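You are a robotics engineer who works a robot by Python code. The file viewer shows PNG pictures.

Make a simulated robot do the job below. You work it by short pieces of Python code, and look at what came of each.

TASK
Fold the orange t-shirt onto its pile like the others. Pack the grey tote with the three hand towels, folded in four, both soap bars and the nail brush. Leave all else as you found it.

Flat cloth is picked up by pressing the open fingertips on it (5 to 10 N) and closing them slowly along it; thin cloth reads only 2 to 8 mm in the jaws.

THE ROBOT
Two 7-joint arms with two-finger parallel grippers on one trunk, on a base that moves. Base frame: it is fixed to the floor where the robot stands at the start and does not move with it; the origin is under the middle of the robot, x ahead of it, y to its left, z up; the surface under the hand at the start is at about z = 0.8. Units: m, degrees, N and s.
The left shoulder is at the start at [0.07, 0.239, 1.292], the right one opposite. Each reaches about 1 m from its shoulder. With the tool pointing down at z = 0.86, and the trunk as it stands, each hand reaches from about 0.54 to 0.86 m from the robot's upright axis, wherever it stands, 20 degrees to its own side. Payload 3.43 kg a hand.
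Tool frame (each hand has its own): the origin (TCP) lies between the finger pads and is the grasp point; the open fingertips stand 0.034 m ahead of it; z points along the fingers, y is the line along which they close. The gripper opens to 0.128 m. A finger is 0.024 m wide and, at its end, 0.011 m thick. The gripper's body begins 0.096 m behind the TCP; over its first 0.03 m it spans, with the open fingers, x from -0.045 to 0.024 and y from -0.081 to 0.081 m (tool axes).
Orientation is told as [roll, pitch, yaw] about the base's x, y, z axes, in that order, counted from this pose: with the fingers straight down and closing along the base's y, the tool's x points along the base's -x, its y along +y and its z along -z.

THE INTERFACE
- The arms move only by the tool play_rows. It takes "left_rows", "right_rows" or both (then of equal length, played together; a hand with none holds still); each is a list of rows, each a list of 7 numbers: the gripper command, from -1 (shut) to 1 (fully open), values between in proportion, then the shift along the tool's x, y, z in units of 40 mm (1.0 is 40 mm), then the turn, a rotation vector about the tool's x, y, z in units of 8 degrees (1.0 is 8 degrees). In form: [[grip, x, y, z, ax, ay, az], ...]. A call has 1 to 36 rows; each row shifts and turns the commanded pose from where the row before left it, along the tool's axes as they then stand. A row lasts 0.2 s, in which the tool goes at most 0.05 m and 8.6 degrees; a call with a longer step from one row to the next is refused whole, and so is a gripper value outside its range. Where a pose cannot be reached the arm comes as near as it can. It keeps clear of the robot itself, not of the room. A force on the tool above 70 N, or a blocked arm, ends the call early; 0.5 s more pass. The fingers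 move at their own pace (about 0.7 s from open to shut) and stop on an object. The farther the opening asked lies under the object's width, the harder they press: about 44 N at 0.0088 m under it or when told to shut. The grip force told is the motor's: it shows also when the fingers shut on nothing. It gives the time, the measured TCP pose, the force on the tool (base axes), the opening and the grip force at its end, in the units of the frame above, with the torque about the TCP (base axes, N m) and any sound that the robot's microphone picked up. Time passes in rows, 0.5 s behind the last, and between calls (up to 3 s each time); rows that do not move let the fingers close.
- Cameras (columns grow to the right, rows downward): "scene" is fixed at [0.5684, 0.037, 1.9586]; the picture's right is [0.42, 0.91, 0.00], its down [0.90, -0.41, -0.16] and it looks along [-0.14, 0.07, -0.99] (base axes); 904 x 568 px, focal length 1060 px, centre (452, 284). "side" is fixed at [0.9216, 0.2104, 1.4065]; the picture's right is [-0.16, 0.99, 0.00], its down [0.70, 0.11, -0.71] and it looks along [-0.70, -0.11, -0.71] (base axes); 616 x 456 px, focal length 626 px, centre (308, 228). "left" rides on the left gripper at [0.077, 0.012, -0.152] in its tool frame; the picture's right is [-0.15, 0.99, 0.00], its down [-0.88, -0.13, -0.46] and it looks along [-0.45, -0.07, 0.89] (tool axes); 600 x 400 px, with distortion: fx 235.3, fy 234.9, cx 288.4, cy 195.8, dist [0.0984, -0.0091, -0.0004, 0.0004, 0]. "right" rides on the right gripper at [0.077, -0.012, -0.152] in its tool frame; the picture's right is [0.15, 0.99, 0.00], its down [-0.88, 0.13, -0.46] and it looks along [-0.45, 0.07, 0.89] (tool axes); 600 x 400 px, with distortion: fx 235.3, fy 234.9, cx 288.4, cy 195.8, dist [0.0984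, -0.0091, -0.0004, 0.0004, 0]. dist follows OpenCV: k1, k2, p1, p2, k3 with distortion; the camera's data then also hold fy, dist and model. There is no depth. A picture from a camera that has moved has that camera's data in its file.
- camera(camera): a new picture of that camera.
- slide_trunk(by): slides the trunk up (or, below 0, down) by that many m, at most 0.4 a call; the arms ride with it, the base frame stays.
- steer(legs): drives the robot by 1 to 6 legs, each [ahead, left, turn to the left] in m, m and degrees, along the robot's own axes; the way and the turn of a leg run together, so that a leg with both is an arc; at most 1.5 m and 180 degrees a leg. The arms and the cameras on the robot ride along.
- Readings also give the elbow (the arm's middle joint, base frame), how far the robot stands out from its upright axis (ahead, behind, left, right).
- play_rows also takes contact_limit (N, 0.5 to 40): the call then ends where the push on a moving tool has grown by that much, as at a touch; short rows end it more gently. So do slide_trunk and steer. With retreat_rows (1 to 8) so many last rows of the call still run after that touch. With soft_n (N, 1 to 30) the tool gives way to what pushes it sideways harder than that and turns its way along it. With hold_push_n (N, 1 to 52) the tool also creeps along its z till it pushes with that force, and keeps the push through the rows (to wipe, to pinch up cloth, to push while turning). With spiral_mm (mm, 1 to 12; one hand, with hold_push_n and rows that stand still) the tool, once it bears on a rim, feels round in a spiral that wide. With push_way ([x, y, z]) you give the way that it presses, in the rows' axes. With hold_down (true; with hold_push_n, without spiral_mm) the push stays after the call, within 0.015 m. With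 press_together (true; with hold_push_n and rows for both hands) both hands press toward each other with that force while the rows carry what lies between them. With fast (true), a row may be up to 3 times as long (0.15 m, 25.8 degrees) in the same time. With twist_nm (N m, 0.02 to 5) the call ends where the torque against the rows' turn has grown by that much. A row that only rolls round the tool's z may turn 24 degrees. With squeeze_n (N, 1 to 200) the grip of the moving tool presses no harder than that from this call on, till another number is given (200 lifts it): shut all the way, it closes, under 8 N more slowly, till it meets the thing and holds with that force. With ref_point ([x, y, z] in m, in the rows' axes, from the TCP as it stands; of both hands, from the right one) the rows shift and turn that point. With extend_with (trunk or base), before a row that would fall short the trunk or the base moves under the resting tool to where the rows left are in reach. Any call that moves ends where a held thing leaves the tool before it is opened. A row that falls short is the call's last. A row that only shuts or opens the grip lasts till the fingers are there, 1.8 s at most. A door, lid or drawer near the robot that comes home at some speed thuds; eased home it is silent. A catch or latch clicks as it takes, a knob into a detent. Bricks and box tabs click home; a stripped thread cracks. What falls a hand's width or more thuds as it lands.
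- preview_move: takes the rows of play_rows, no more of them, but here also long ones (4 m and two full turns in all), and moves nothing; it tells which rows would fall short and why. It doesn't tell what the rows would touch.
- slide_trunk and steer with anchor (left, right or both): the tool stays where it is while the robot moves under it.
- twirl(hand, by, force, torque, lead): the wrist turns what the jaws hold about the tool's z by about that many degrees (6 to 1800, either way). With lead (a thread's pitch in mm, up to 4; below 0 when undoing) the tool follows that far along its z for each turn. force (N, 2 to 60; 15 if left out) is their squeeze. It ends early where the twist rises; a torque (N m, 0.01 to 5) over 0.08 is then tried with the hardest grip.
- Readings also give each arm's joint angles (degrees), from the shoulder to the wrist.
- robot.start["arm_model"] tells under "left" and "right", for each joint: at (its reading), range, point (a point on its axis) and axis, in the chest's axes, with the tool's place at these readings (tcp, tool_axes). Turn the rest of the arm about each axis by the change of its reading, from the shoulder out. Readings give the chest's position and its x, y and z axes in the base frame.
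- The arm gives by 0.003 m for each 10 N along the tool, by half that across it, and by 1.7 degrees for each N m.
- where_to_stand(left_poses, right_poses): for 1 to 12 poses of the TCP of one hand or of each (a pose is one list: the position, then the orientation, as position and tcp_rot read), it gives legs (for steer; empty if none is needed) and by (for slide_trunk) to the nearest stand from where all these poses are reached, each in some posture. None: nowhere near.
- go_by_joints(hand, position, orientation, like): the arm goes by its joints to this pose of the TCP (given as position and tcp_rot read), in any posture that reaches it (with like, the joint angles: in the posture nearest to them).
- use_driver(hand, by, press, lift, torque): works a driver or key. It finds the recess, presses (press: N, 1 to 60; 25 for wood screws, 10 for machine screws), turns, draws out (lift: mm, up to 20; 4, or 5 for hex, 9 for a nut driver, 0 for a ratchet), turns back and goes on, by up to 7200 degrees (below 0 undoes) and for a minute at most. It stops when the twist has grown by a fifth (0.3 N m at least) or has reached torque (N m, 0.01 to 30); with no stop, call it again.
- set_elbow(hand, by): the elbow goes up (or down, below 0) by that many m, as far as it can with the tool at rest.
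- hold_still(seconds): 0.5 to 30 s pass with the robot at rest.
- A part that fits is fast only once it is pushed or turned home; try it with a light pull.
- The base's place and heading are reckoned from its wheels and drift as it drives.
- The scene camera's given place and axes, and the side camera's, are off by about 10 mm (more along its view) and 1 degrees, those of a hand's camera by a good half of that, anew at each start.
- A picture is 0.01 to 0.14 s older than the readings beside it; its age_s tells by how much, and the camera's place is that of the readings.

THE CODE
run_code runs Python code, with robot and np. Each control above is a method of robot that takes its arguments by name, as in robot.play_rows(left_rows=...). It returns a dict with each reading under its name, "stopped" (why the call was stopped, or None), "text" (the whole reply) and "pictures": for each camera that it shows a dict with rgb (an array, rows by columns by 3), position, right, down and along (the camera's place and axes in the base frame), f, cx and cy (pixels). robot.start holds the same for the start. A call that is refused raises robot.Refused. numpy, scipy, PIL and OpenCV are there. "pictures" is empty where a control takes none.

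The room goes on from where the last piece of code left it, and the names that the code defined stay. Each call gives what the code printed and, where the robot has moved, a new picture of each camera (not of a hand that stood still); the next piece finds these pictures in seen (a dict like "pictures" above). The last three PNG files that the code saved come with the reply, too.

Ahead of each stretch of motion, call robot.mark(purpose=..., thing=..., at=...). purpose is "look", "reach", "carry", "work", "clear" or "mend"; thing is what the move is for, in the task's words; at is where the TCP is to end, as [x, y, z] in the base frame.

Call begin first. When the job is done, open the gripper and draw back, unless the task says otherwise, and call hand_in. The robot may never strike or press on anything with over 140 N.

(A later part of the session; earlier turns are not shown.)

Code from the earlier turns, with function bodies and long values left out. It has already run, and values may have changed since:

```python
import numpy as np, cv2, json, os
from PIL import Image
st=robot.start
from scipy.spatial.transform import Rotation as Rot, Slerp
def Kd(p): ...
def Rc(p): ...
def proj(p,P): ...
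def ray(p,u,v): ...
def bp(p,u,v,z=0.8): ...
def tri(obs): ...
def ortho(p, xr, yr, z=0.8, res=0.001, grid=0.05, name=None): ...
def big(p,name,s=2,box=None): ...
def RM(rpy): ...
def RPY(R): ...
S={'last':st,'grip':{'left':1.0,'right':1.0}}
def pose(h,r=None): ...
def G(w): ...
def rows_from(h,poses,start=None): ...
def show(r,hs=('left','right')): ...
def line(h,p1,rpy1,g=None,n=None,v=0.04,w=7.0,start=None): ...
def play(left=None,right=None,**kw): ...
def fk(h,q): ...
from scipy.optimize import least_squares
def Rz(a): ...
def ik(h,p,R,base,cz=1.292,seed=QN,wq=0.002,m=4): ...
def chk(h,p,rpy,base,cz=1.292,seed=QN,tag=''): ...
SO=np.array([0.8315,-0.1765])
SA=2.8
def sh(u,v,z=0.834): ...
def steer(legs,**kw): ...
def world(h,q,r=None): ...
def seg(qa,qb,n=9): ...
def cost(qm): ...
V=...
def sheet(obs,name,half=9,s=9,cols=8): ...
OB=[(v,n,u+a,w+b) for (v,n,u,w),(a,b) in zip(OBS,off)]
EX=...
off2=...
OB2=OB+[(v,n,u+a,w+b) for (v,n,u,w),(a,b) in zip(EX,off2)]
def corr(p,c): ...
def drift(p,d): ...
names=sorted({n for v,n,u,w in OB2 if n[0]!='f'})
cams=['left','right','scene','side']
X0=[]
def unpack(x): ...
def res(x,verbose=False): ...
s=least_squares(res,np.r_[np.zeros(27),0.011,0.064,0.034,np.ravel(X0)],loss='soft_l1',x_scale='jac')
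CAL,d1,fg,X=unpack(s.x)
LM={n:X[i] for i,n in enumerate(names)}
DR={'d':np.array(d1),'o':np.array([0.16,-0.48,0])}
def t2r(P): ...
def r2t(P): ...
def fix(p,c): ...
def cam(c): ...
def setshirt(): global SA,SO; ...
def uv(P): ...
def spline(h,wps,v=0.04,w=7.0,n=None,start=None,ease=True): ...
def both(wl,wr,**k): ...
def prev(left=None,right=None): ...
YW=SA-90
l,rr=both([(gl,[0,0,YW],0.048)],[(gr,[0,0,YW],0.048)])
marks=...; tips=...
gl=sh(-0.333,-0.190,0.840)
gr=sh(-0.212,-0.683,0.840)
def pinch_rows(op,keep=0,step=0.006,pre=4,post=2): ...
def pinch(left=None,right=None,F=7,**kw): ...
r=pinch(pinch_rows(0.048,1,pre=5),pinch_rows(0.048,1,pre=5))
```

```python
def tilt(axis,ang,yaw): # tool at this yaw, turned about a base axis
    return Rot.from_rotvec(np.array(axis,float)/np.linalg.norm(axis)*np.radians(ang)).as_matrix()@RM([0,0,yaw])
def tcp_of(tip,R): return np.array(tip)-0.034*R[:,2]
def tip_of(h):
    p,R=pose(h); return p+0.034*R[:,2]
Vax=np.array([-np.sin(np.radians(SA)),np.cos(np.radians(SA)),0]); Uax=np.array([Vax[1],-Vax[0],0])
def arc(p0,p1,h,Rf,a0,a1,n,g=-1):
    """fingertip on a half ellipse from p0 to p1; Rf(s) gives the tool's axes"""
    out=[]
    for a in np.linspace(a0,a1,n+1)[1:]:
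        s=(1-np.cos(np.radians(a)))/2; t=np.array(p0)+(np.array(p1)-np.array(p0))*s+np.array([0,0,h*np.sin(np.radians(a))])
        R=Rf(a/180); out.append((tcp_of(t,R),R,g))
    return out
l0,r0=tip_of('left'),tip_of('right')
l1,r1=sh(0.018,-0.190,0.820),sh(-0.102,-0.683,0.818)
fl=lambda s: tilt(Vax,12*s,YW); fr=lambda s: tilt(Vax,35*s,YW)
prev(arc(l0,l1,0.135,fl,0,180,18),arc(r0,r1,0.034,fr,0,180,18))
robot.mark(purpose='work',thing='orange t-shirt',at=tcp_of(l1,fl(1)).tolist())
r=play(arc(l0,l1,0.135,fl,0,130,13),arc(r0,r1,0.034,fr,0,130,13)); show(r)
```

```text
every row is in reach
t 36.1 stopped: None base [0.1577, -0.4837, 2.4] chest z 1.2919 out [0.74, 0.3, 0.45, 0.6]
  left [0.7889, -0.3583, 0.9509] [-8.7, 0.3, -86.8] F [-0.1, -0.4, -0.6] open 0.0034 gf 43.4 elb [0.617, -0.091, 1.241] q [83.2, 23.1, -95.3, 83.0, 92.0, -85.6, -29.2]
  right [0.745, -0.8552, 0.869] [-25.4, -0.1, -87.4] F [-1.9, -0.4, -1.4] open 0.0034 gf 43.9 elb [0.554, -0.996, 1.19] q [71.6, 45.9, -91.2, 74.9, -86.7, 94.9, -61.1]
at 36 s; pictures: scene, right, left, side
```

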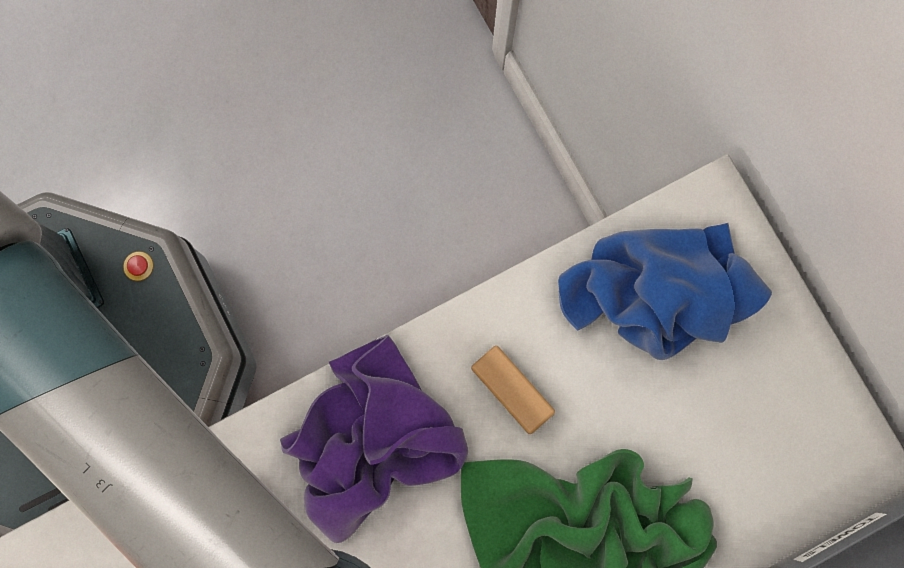

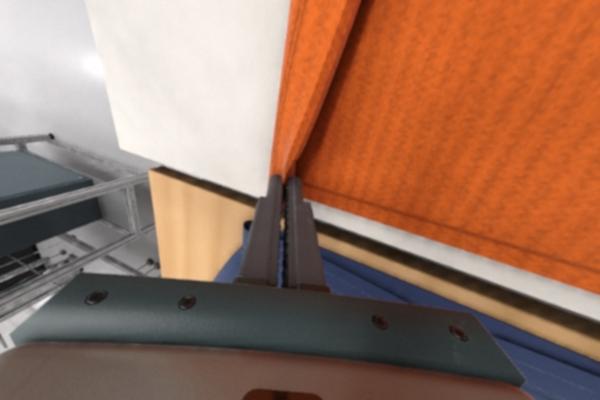

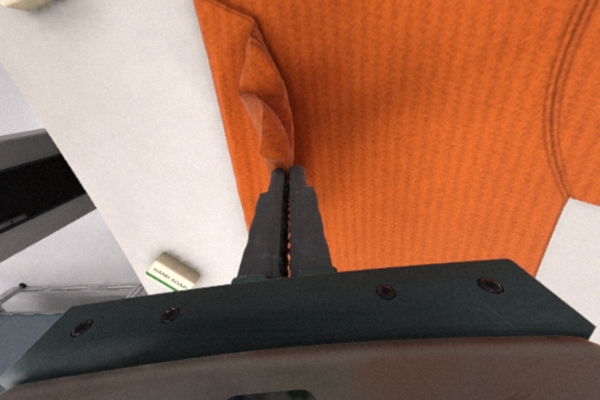

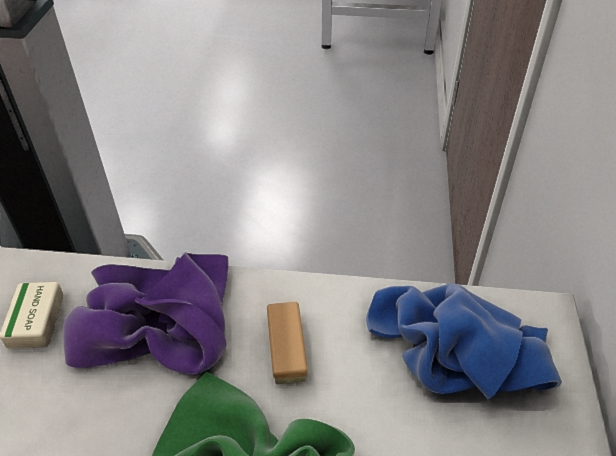

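```python
r=play(arc(l0,l1,0.135,fl,130,180,6),arc(r0,r1,0.034,fr,130,180,6)); show(r)
def sortho(p,name,ur=(-0.4,0.42),vr=(-0.8,0.1),z=0.804,res=0.001):
    # top view in the shirt's axes
    q=dict(p); D=Rz(-SA); q['position']=D@(np.array(p['position'])-np.r_[SO,0])
    for k in('right','down','along'): q[k]=D@np.array(p[k])
    return ortho(q,ur,vr,z=z,res=res,name=name)
a=cam('left');b=cam('right')
sortho(a,'a.png',(-0.3,0.3),(-0.6,0.05),res=0.0007); sortho(b,'b.png',(-0.3,0.2),(-0.85,-0.5),res=0.0006);
```

```text
t 38.6 stopped: None base [0.1576, -0.4837, 2.4] chest z 1.2907 out [0.81, 0.3, 0.38, 0.53]
  left [0.8479, -0.3549, 0.8525] [-12.2, -0.2, -87.1] F [0.0, -0.1, -0.5] open 0.0034 gf 44.1 elb [0.626, -0.164, 1.181] q [75.5, 13.0, -96.0, 54.4, 92.1, -82.9, -48.0]
  right [0.7653, -0.8526, 0.8457] [-34.5, 0.0, -87.1] F [-1.4, -1.2, -1.3] open 0.0034 gf 44.4 elb [0.591, -0.934, 1.166] q [70.3, 35.9, -92.7, 54.6, -84.1, 101.8, -71.5]
at 39 s; pictures: scene, right, left, side, a.png, b.png
```

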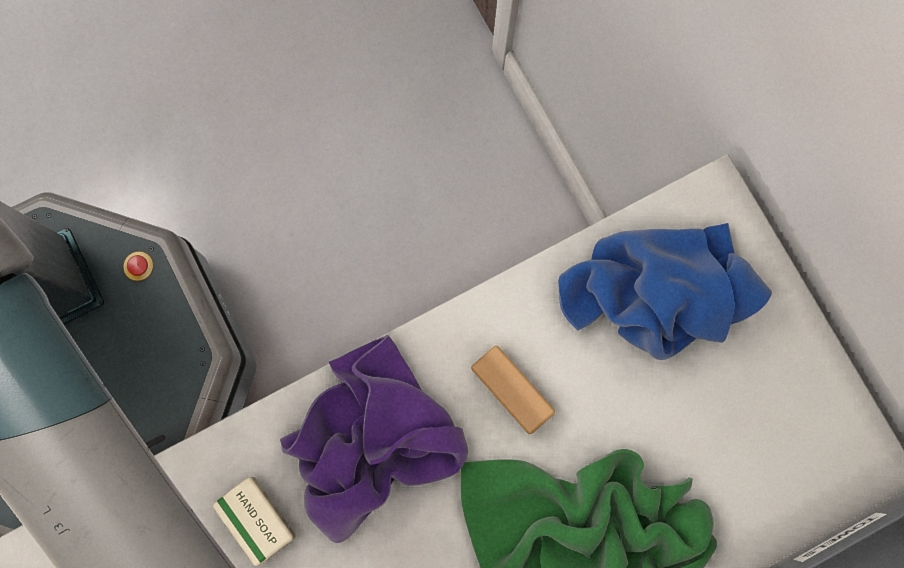

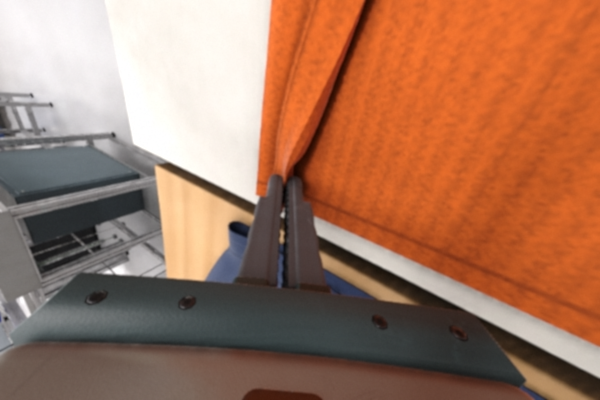

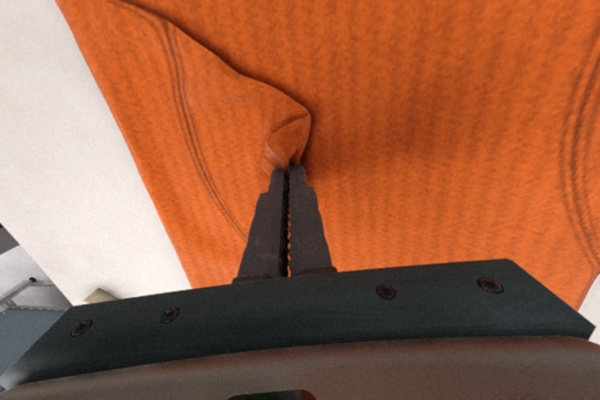

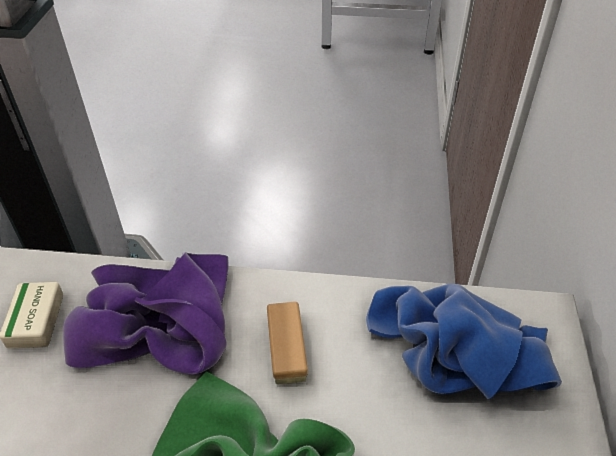

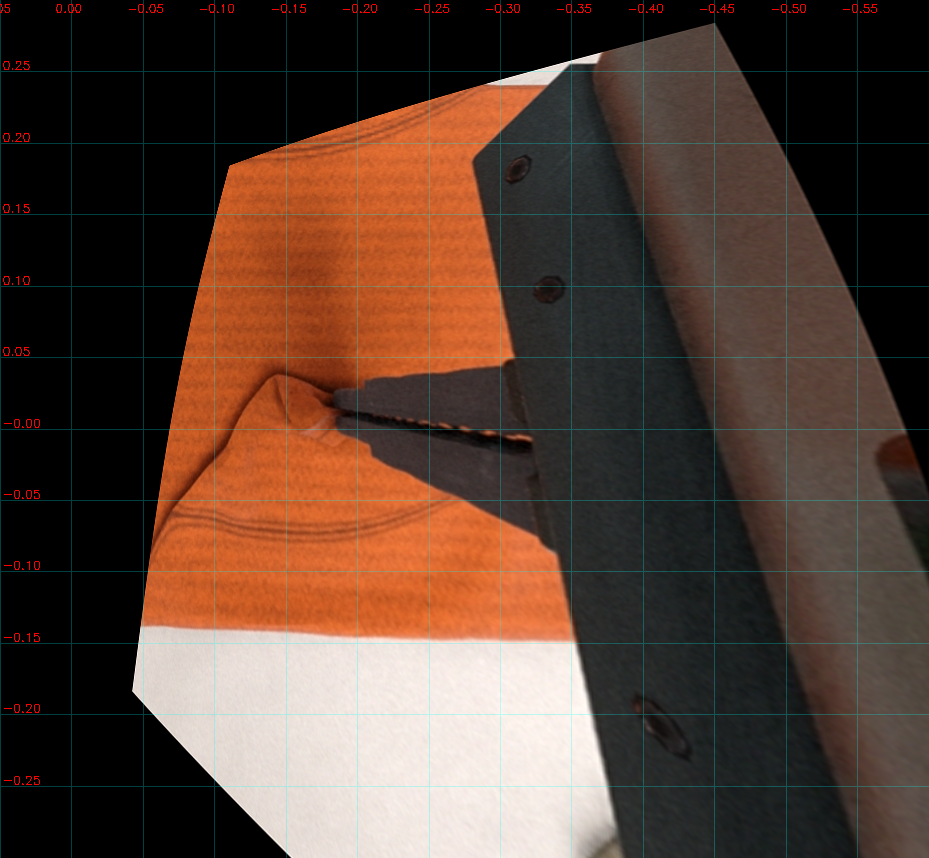

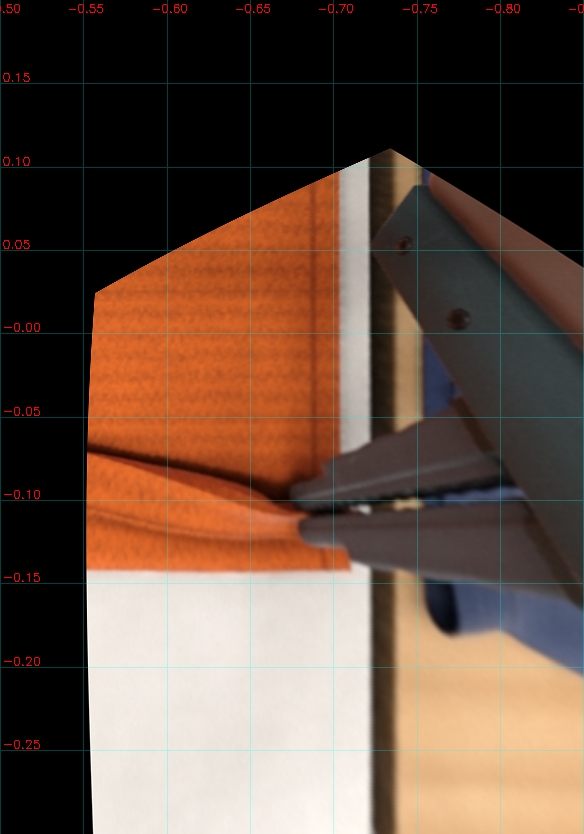

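```python
def tpath(pts):
    """pts: (tip, R, opening, rows to get there) -> poses, first entry is the start"""
    out=[]
    for (t0,Ra,o0,_),(t1,Rb,o1,n) in zip(pts[:-1],pts[1:]):
        rv=Rot.from_matrix(Rb@Ra.T).as_rotvec()
        for k in range(1,n+1):
            R=Rot.from_rotvec(rv*k/n).as_matrix()@Ra; t=np.array(t0)+(np.array(t1)-np.array(t0))*k/n
            out.append((tcp_of(t,R),R,G(o1) if o1>0 else -1))
    return out
def here(h): return (tip_of(h),pose(h)[1],0,0)
l=tpath([here('left'),(sh(0.020,-0.19,0.820),tilt(Vax,12,YW),0.020,2),(sh(0.050,-0.19,0.815),tilt(Vax,4,YW),0.020,3),(sh(0.095,-0.19,0.815),tilt(Vax,0,YW),0.020,3),(sh(0.10,-0.17,0.93),tilt(Vax,0,YW),0.048,4)])
rr=tpath([here('right'),(sh(-0.100,-0.683,0.820),tilt(Vax,35,YW),0.018,2),(sh(-0.070,-0.683,0.817),tilt(Vax,22,YW),0.018,3),(sh(-0.025,-0.683,0.814),tilt(Vax,8,YW),0.018,3),(sh(0.02,-0.64,0.95),tilt(Vax,0,YW),0.048,4)])
if prev(l,rr):
    robot.mark(purpose='clear',thing='orange t-shirt',at=l[-1][0].tolist())
    r=play(l,rr); show(r)
    a=cam('left');b=cam('right')
    sortho(a,'a.png',(-0.3,0.45),(-0.7,0.05),res=0.0008); sortho(b,'b.png',(-0.3,0.3),(-0.85,-0.4),res=0.0007);
```

```text
every row is in reach
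t 42.2 stopped: None base [0.1576, -0.4837, 2.4] chest z 1.291 out [0.83, 0.3, 0.4, 0.59]
  left [0.9215, -0.3321, 0.9648] [-0.1, 0.3, -87.1] F [-0.2, -0.5, -0.5] open 0.0483 gf 0.1 elb [0.636, -0.149, 1.255] q [85.5, 14.9, -96.2, 55.8, 90.3, -81.5, -48.3]
  right [0.8669, -0.8053, 0.9833] [-0.6, -0.2, -87.0] F [-0.3, -0.6, -0.7] open 0.0484 gf 0.1 elb [0.577, -0.983, 1.249] q [82.5, 43.8, -87.8, 79.1, -94.7, 86.4, -55.4]
at 42 s; pictures: scene, right, left, side, a.png, b.png
```

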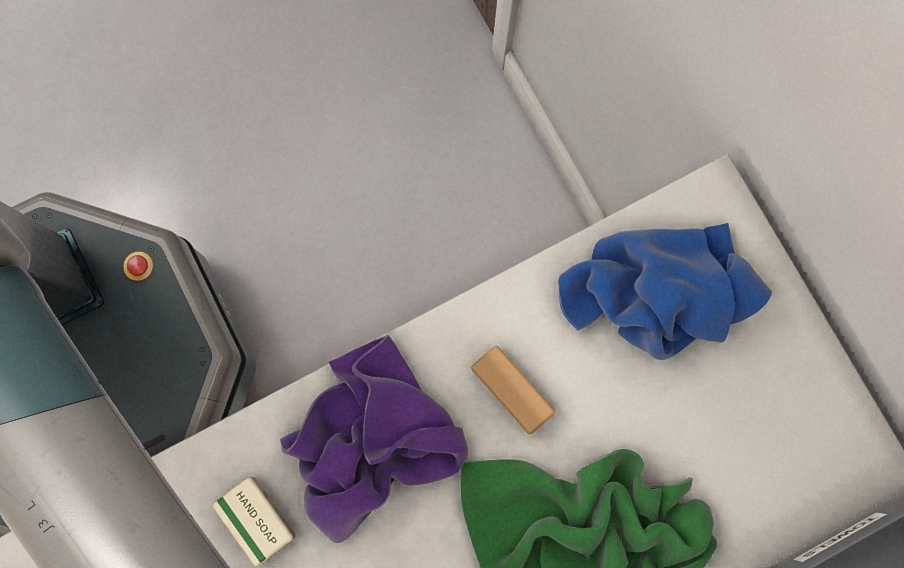

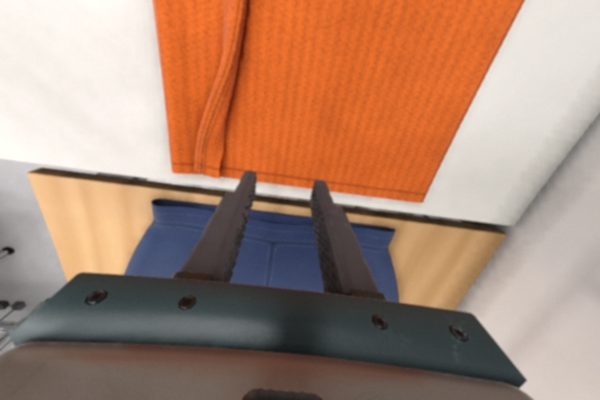

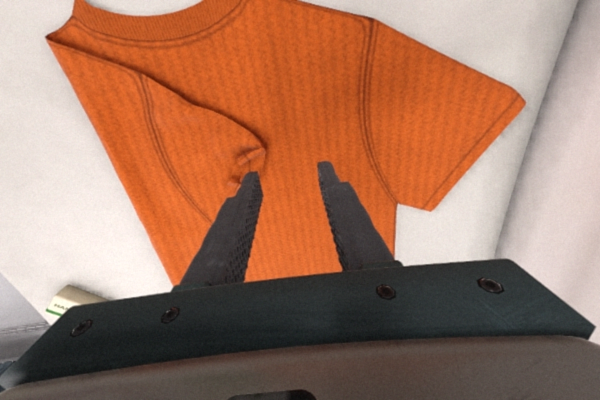

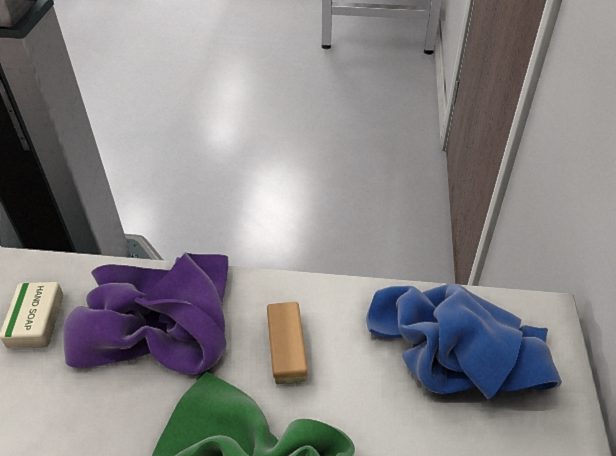

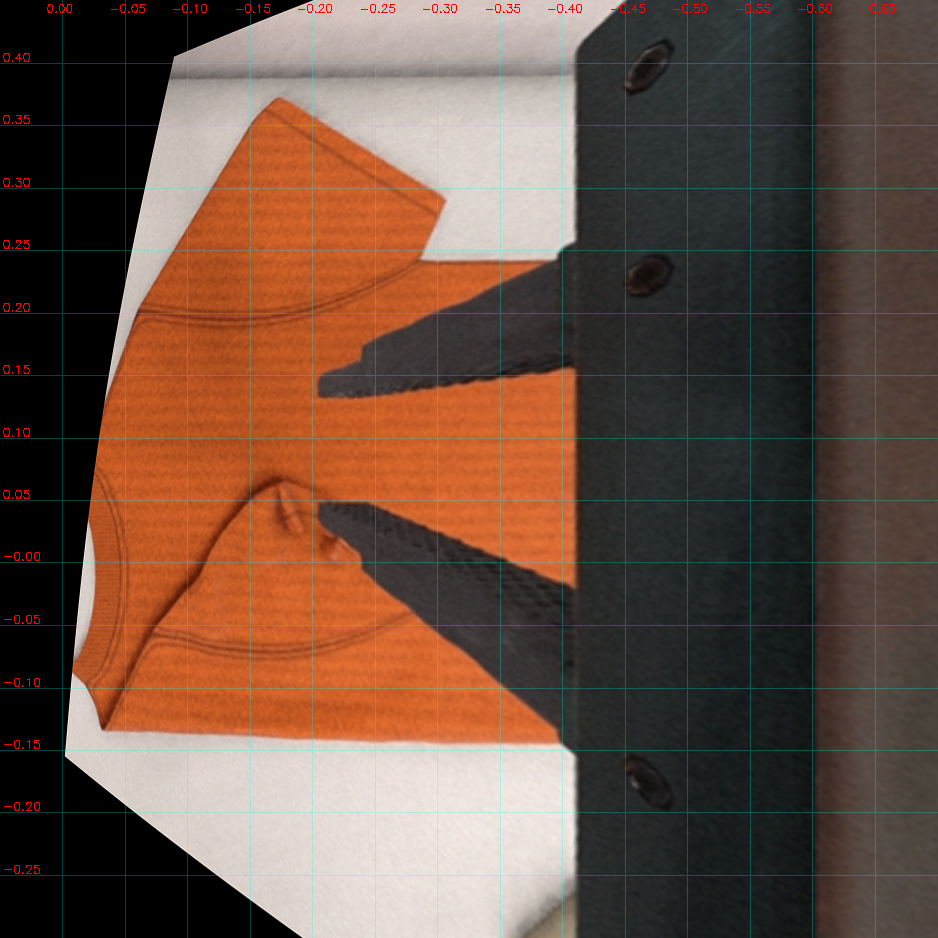

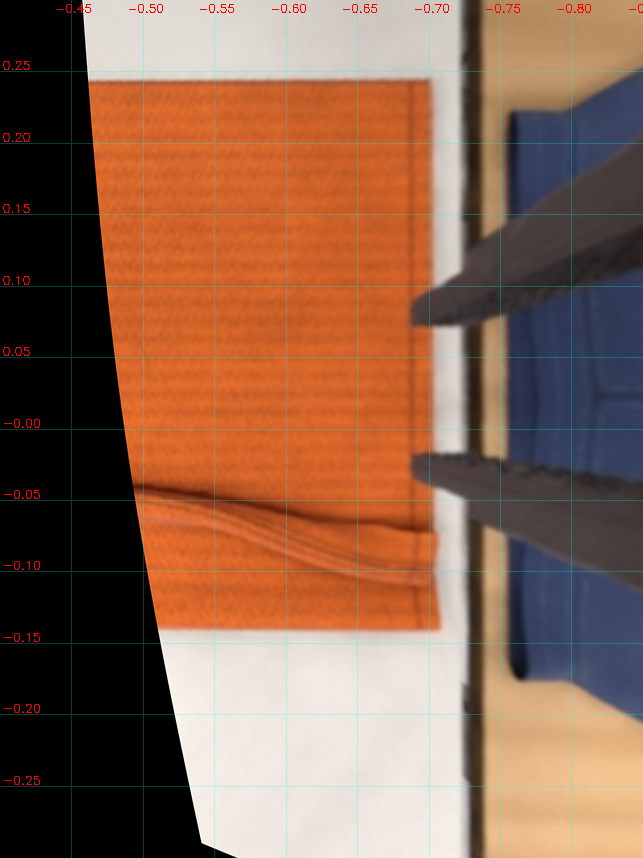

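```python
robot.mark(purpose='reach',thing='orange t-shirt',at=sh(0.34,-0.195,0.84).tolist())
r=steer([[0.155,0,0]]); show(r)
RLf=RM([0,-25,SA-15])
l,rr=both([(tcp_of(sh(0.335,-0.196,0.845),RLf),RLf,0.044)],[(sh(0.222,-0.683,0.87),[0,0,YW],0.034)])
if prev(l,rr):
    r=play(l,rr); show(r)
    a=cam('left');b=cam('right')
    sortho(a,'a.png',(0.1,0.45),(-0.45,0.05),z=0.802,res=0.0005); sortho(b,'b.png',(0.0,0.4),(-0.8,-0.5),z=0.802,res=0.0005);
```

```text
t 44.4 stopped: None base [0.3151, -0.4798, 2.3] chest z 1.2909 out [0.83, 0.3, 0.4, 0.59]
  left [1.0796, -0.3267, 0.964] [-0.2, 0.2, -87.1] F [-0.3, -0.6, 0.0] open 0.0483 gf 0.1 elb [0.794, -0.143, 1.255] q [85.5, 15.0, -96.2, 56.1, 90.3, -81.5, -48.0]
  right [1.0262, -0.7992, 0.9818] [-0.7, -0.1, -87.0] F [-0.3, 0.0, -0.1] open 0.0484 gf 0.1 elb [0.736, -0.9769, 1.249] q [82.5, 43.7, -87.8, 79.0, -94.7, 86.4, -55.4]
every row is in reach
t 47.5 stopped: None base [0.3151, -0.4798, 2.3] chest z 1.2909 out [0.86, 0.3, 0.41, 0.54]
  left [1.1425, -0.3427, 0.876] [-0.1, -25.1, -12.1] F [-0.9, -0.9, 1.5] open 0.0454 gf 0.0 elb [0.778, -0.126, 1.186] q [75.9, 17.3, -95.7, 60.4, 67.4, -53.5, 37.2]
  right [1.0685, -0.8381, 0.8708] [0.0, 0.0, -87.0] F [-0.1, 0.4, 0.6] open 0.0354 gf 0.2 elb [0.751, -0.939, 1.194] q [74.1, 37.6, -88.4, 58.5, -96.8, 76.2, -69.3]
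at 47 s; pictures: scene, right, left, side, a.png, b.png
```

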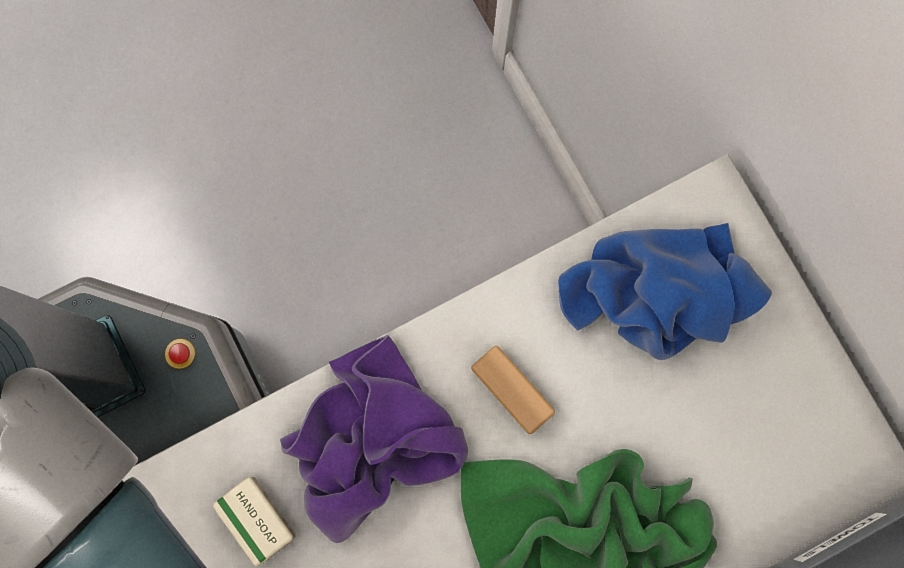

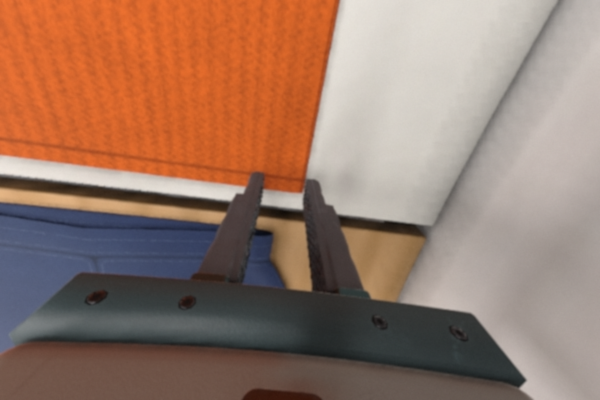

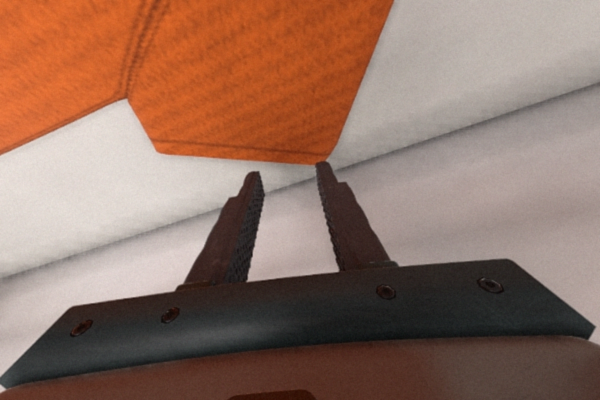

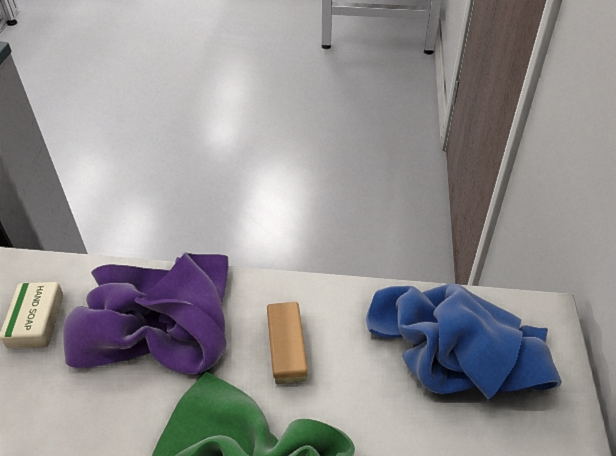

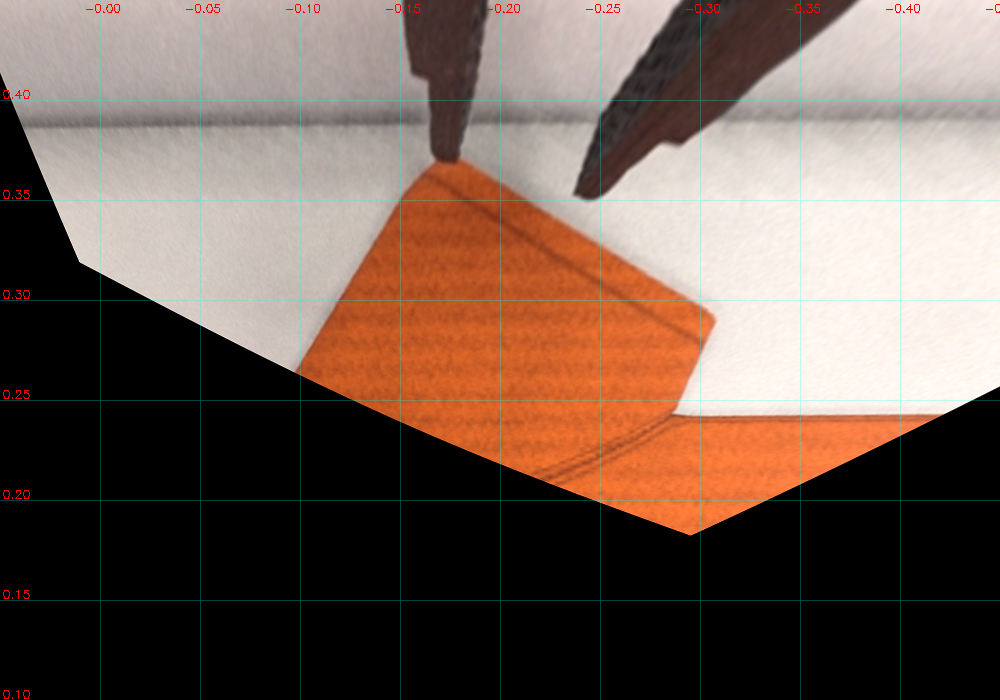

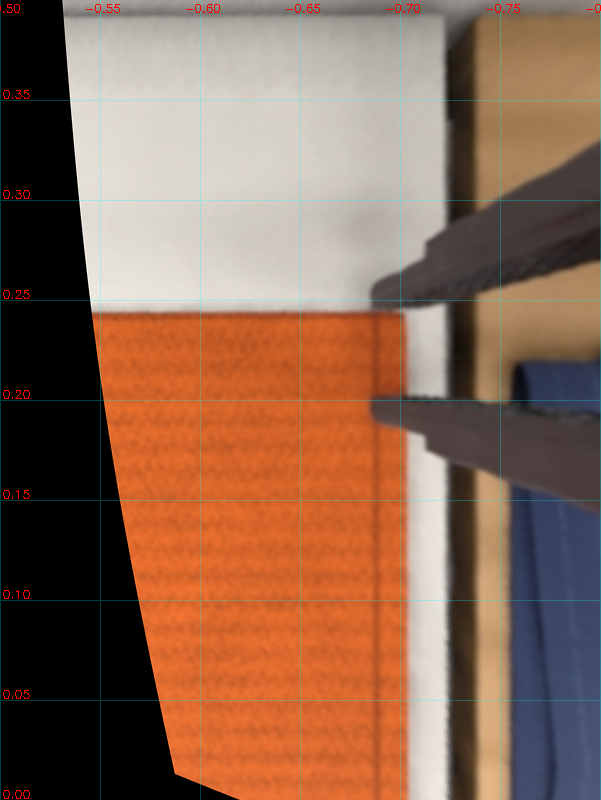

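```python
pl=tcp_of(sh(0.3476,-0.200,0.8105),RLf); pr=sh(0.222,-0.685,0.8395)
robot.mark(purpose='reach',thing='orange t-shirt',at=pl.tolist())
r=play(line('left',pl,RPY(RLf),g=G(0.044),n=3),line('right',pr,[0,0,YW],g=G(0.030),n=3)); show(r)
robot.mark(purpose='work',thing='orange t-shirt',at=pl.tolist())
r=pinch(right=pinch_rows(0.030,-1,step=0.005)); show(r,['right'])
r=pinch(left=pinch_rows(0.044,0),push_way=(RLf.T@np.array([0,0,-1.])).tolist()); show(r,['left'])
big(cam('left'),'a.png',4,(170,60,420,260)); big(cam('right'),'b.png',4,(170,60,420,260))
```

```text
t 48.7 stopped: None base [0.3151, -0.4798, 2.3] chest z 1.2909 out [0.88, 0.3, 0.38, 0.53]
  left [1.1561, -0.3452, 0.8419] [-0.1, -25.1, -12.2] F [-0.5, -0.6, 1.7] open 0.0454 gf 0.0 elb [0.778, -0.155, 1.163] q [72.8, 13.4, -94.7, 51.1, 68.5, -50.4, 31.7]
  right [1.0695, -0.84, 0.8394] [0.0, 0.1, -87.0] F [-0.6, -0.7, 0.3] open 0.0304 gf 0.0 elb [0.752, -0.928, 1.177] q [71.7, 35.9, -88.4, 54.4, -96.9, 73.6, -71.4]
t 51.2 stopped: None base [0.3151, -0.4798, 2.3] chest z 1.2909 out [0.88, 0.3, 0.38, 0.55]
  right [1.0555, -0.8394, 0.8363] [0.4, -0.1, -87.1] F [1.9, -0.3, 7.6] open 0.0052 gf 4.8 elb [0.743, -0.943, 1.176] q [71.1, 38.2, -88.8, 59.5, -98.1, 72.9, -68.2]
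t 60.2 stopped: None base [0.3151, -0.4798, 2.3] chest z 1.291 out [0.87, 0.3, 0.38, 0.55]
  left [1.1562, -0.3459, 0.8379] [-0.1, -25.1, -12.0] F [-0.8, -1.9, 6.9] open 0.0035 gf 29.8 elb [0.778, -0.16, 1.159] q [72.2, 12.8, -94.3, 49.6, 68.5, -50.0, 31.0]
at 60 s; pictures: scene, right, left, side, a.png, b.png
```

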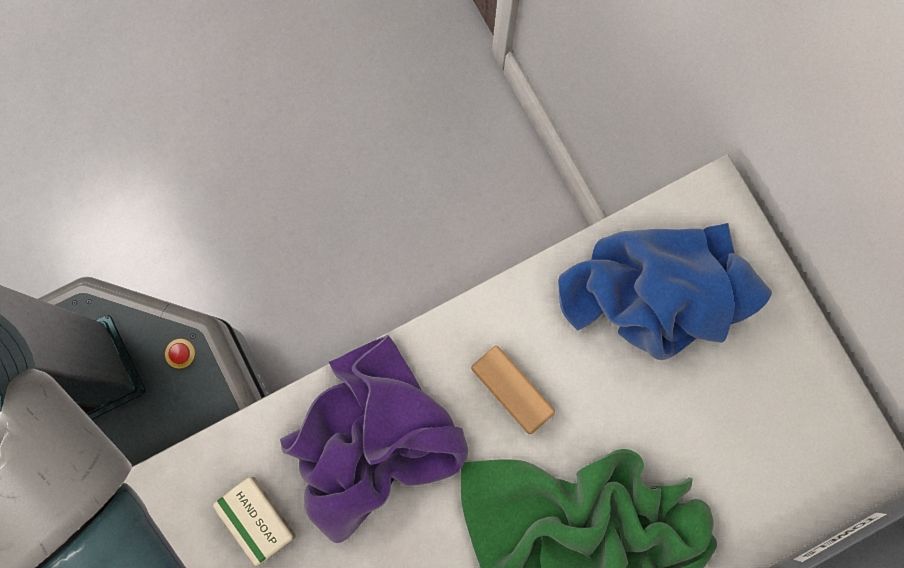

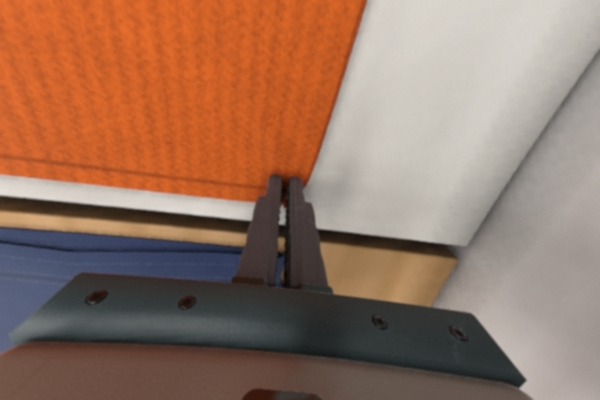

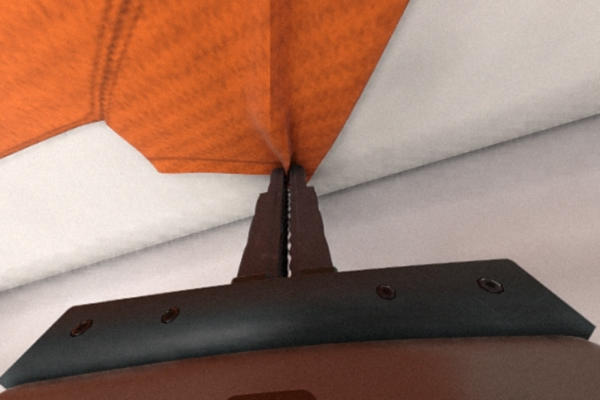

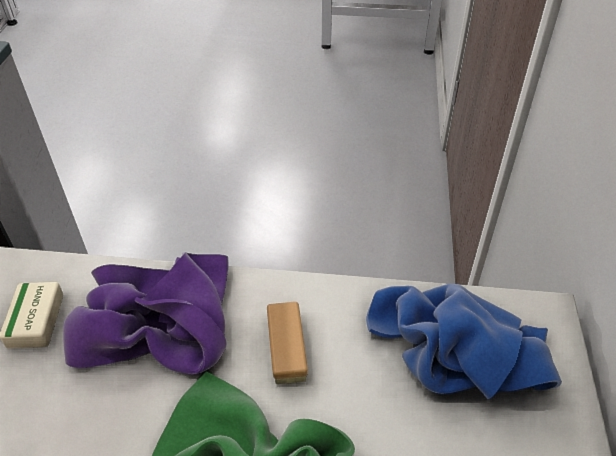

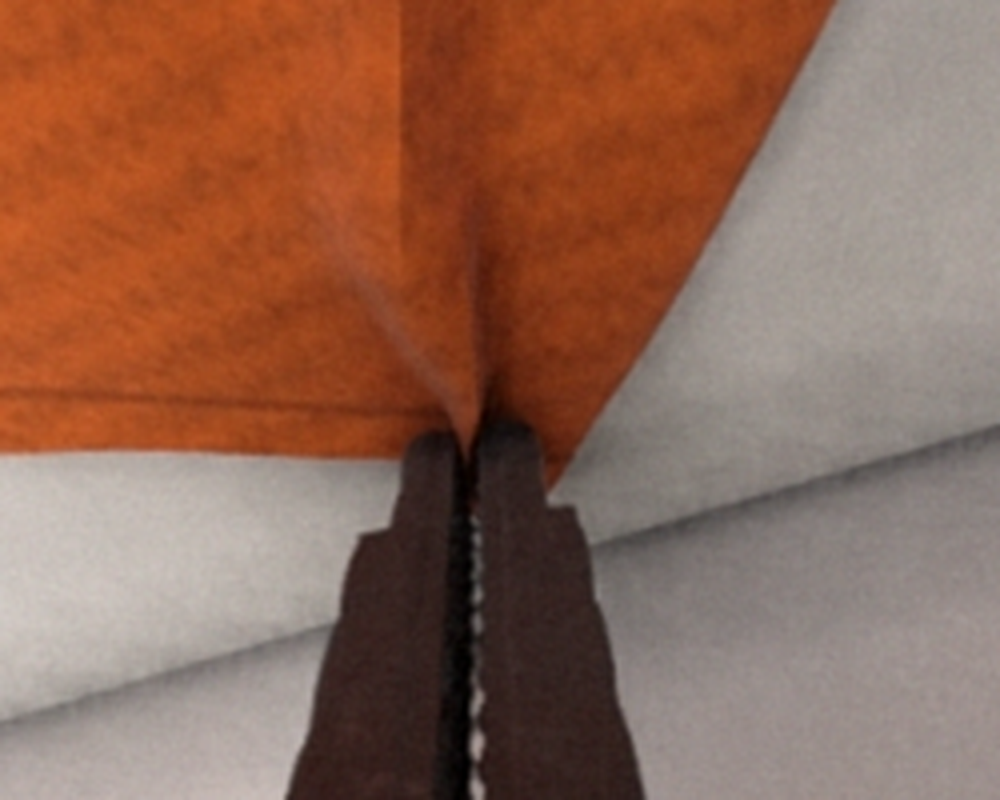

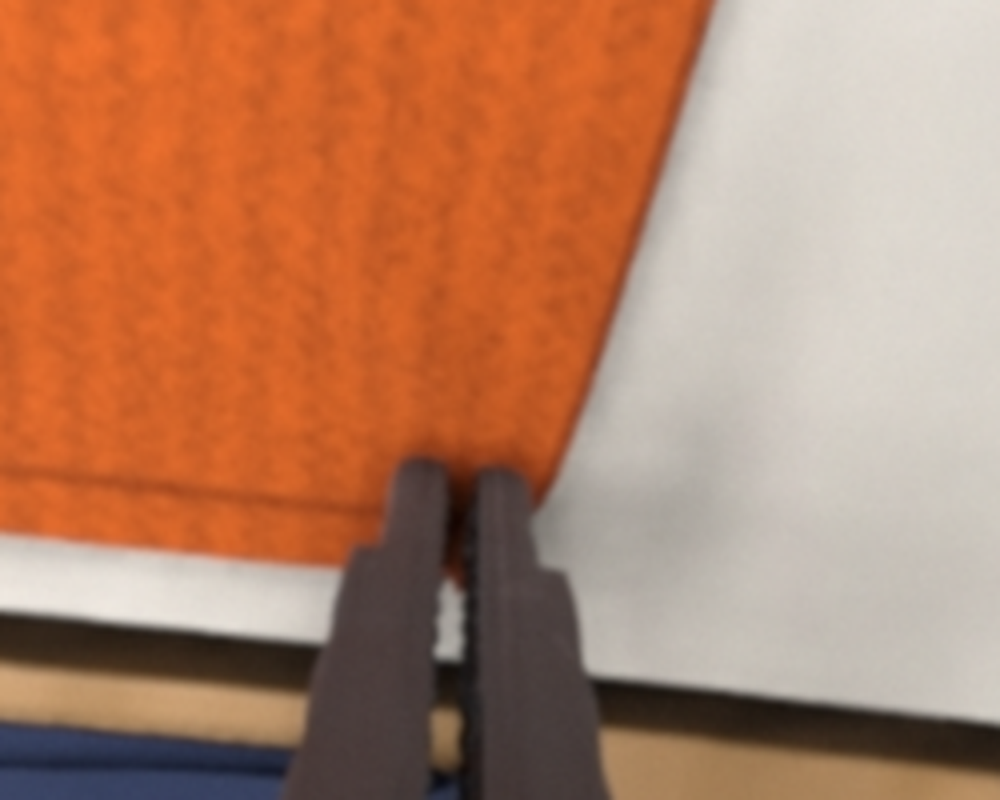

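```python
show(S['last']); print(S['last']['text'])
r=robot.play_rows(left_rows=[[-1,0,0,0,0,0,0]]*2,right_rows=[[-1,0,0,0,0,0,0]]*2); S['last']=r; show(r)
big(cam('right'),'b.png',8,(230,130,350,230))
```

```text
t 60.2 stopped: None base [0.3151, -0.4798, 2.3] chest z 1.291 out [0.87, 0.3, 0.38, 0.55]
  left [1.1562, -0.3459, 0.8379] [-0.1, -25.1, -12.0] F [-0.8, -1.9, 6.9] open 0.0035 gf 29.8 elb [0.778, -0.16, 1.159] q [72.2, 12.8, -94.3, 49.6, 68.5, -50.0, 31.0]
  right [1.055, -0.8394, 0.8363] [0.4, -0.1, -87.1] F [1.2, -0.1, 8.4] open 0.0052 gf 4.9 elb [0.743, -0.942, 1.176] q [71.1, 38.0, -88.8, 59.2, -98.0, 72.9, -68.4]
t: 60.2
left_position: [1.1562, -0.3459, 0.8379]
left_tcp_rot: [-0.1, -25.1, -12.0]
left_contact_force: [-0.8, -1.9, 6.9]
left_mean force: [-0.69, -0.82, 6.35]
left_ft_torque: [0.11, 0.08, 0.03]
left_opening: 0.0035
left_finger_force: 29.8
left_joint angles: [72.2, 12.8, -94.3, 49.6, 68.5, -50.0, 31.0]
left_elbow: [0.778, -0.16, 1.159]
right_position: [1.055, -0.8394, 0.8363]
right_tcp_rot: [0.4, -0.1, -87.1]
right_contact_force: [1.2, -0.1, 8.4]
right_mean force: [1.38, -0.12, 7.8]
right_ft_torque: [0.08, -0.04, 0.03]
right_opening: 0.0052
right_finger_force: 4.9
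right_joint angles: [71.1, 38.0, -88.8, 59.2, -98.0, 72.9, -68.4]
right_elbow: [0.743, -0.942, 1.176]
left joints allow a turn about the tool's z of: [200.0, -150.0]
trunk travel left (down, up): [-0.771, 0.169]
robot x, y, heading: [0.3151, -0.4798, 2.3]
stands out: [0.87, 0.3, 0.38, 0.55]
chest position: [0.3211, -0.4815, 1.291]
chest axes: [[0.9992, 0.0397, -0.0036], [-0.0397, 0.9992, 0.0007], [0.0036, -0.0005, 1.0]]
t 60.7 stopped: None base [0.3151, -0.4798, 2.3] chest z 1.2909 out [0.87, 0.3, 0.38, 0.55]
  left [1.1562, -0.3459, 0.8379] [-0.1, -25.1, -12.0] F [-0.9, -1.8, 6.6] open 0.0035 gf 29.8 elb [0.778, -0.16, 1.159] q [72.2, 12.8, -94.3, 49.6, 68.5, -50.1, 31.0]
  right [1.055, -0.8394, 0.8363] [0.4, -0.1, -87.1] F [1.4, 0.0, 7.7] open 0.0052 gf 5.0 elb [0.743, -0.942, 1.176] q [71.1, 38.0, -88.8, 59.2, -98.0, 72.9, -68.4]
at 61 s; pictures: scene, side, b.png
```

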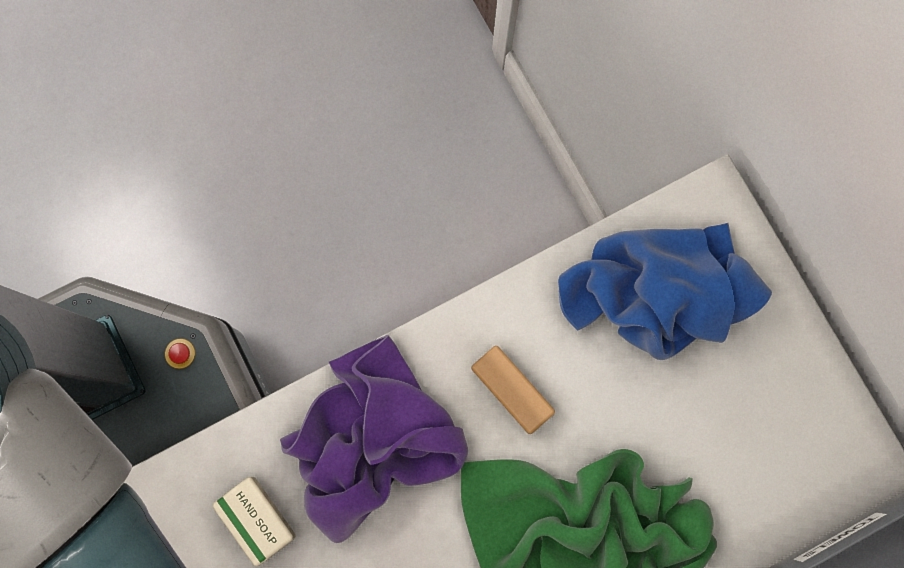

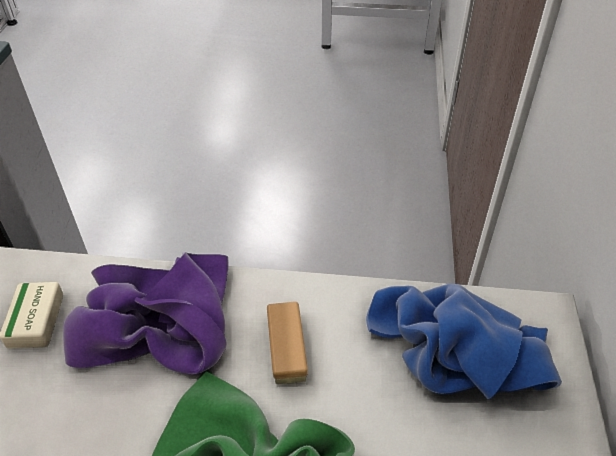

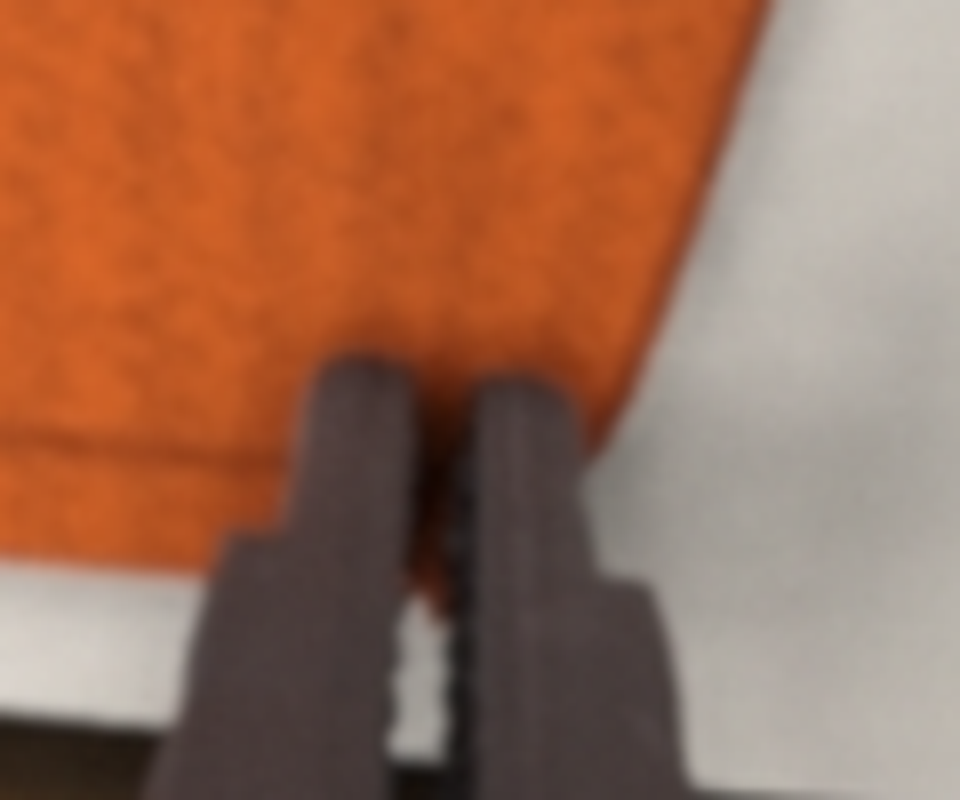

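```python
robot.mark(purpose='mend',thing='orange t-shirt',at=sh(0.212,-0.685,0.84).tolist())
Rr=RM([0,0,YW])
r=play(right=[(sh(0.208,-0.685,0.845),Rr,G(0.02)),(sh(0.211,-0.685,0.846),Rr,G(0.046)),(sh(0.211,-0.685,0.842),Rr,G(0.046))]); show(r,['right'])
b=cam('right'); marks(b,tips('right'),'b.png')
```

```text
t 61.8 stopped: None base [0.315, -0.4798, 2.3] chest z 1.2909 out [0.87, 0.3, 0.38, 0.54]
  right [1.0578, -0.8417, 0.8383] [-0.3, 0.2, -87.1] F [-0.4, -0.3, 0.5] open 0.0463 gf 0.0 elb [0.746, -0.939, 1.177] q [71.3, 37.5, -88.5, 57.6, -97.2, 73.7, -69.8]
at 62 s; pictures: scene, right, side, b.png
```

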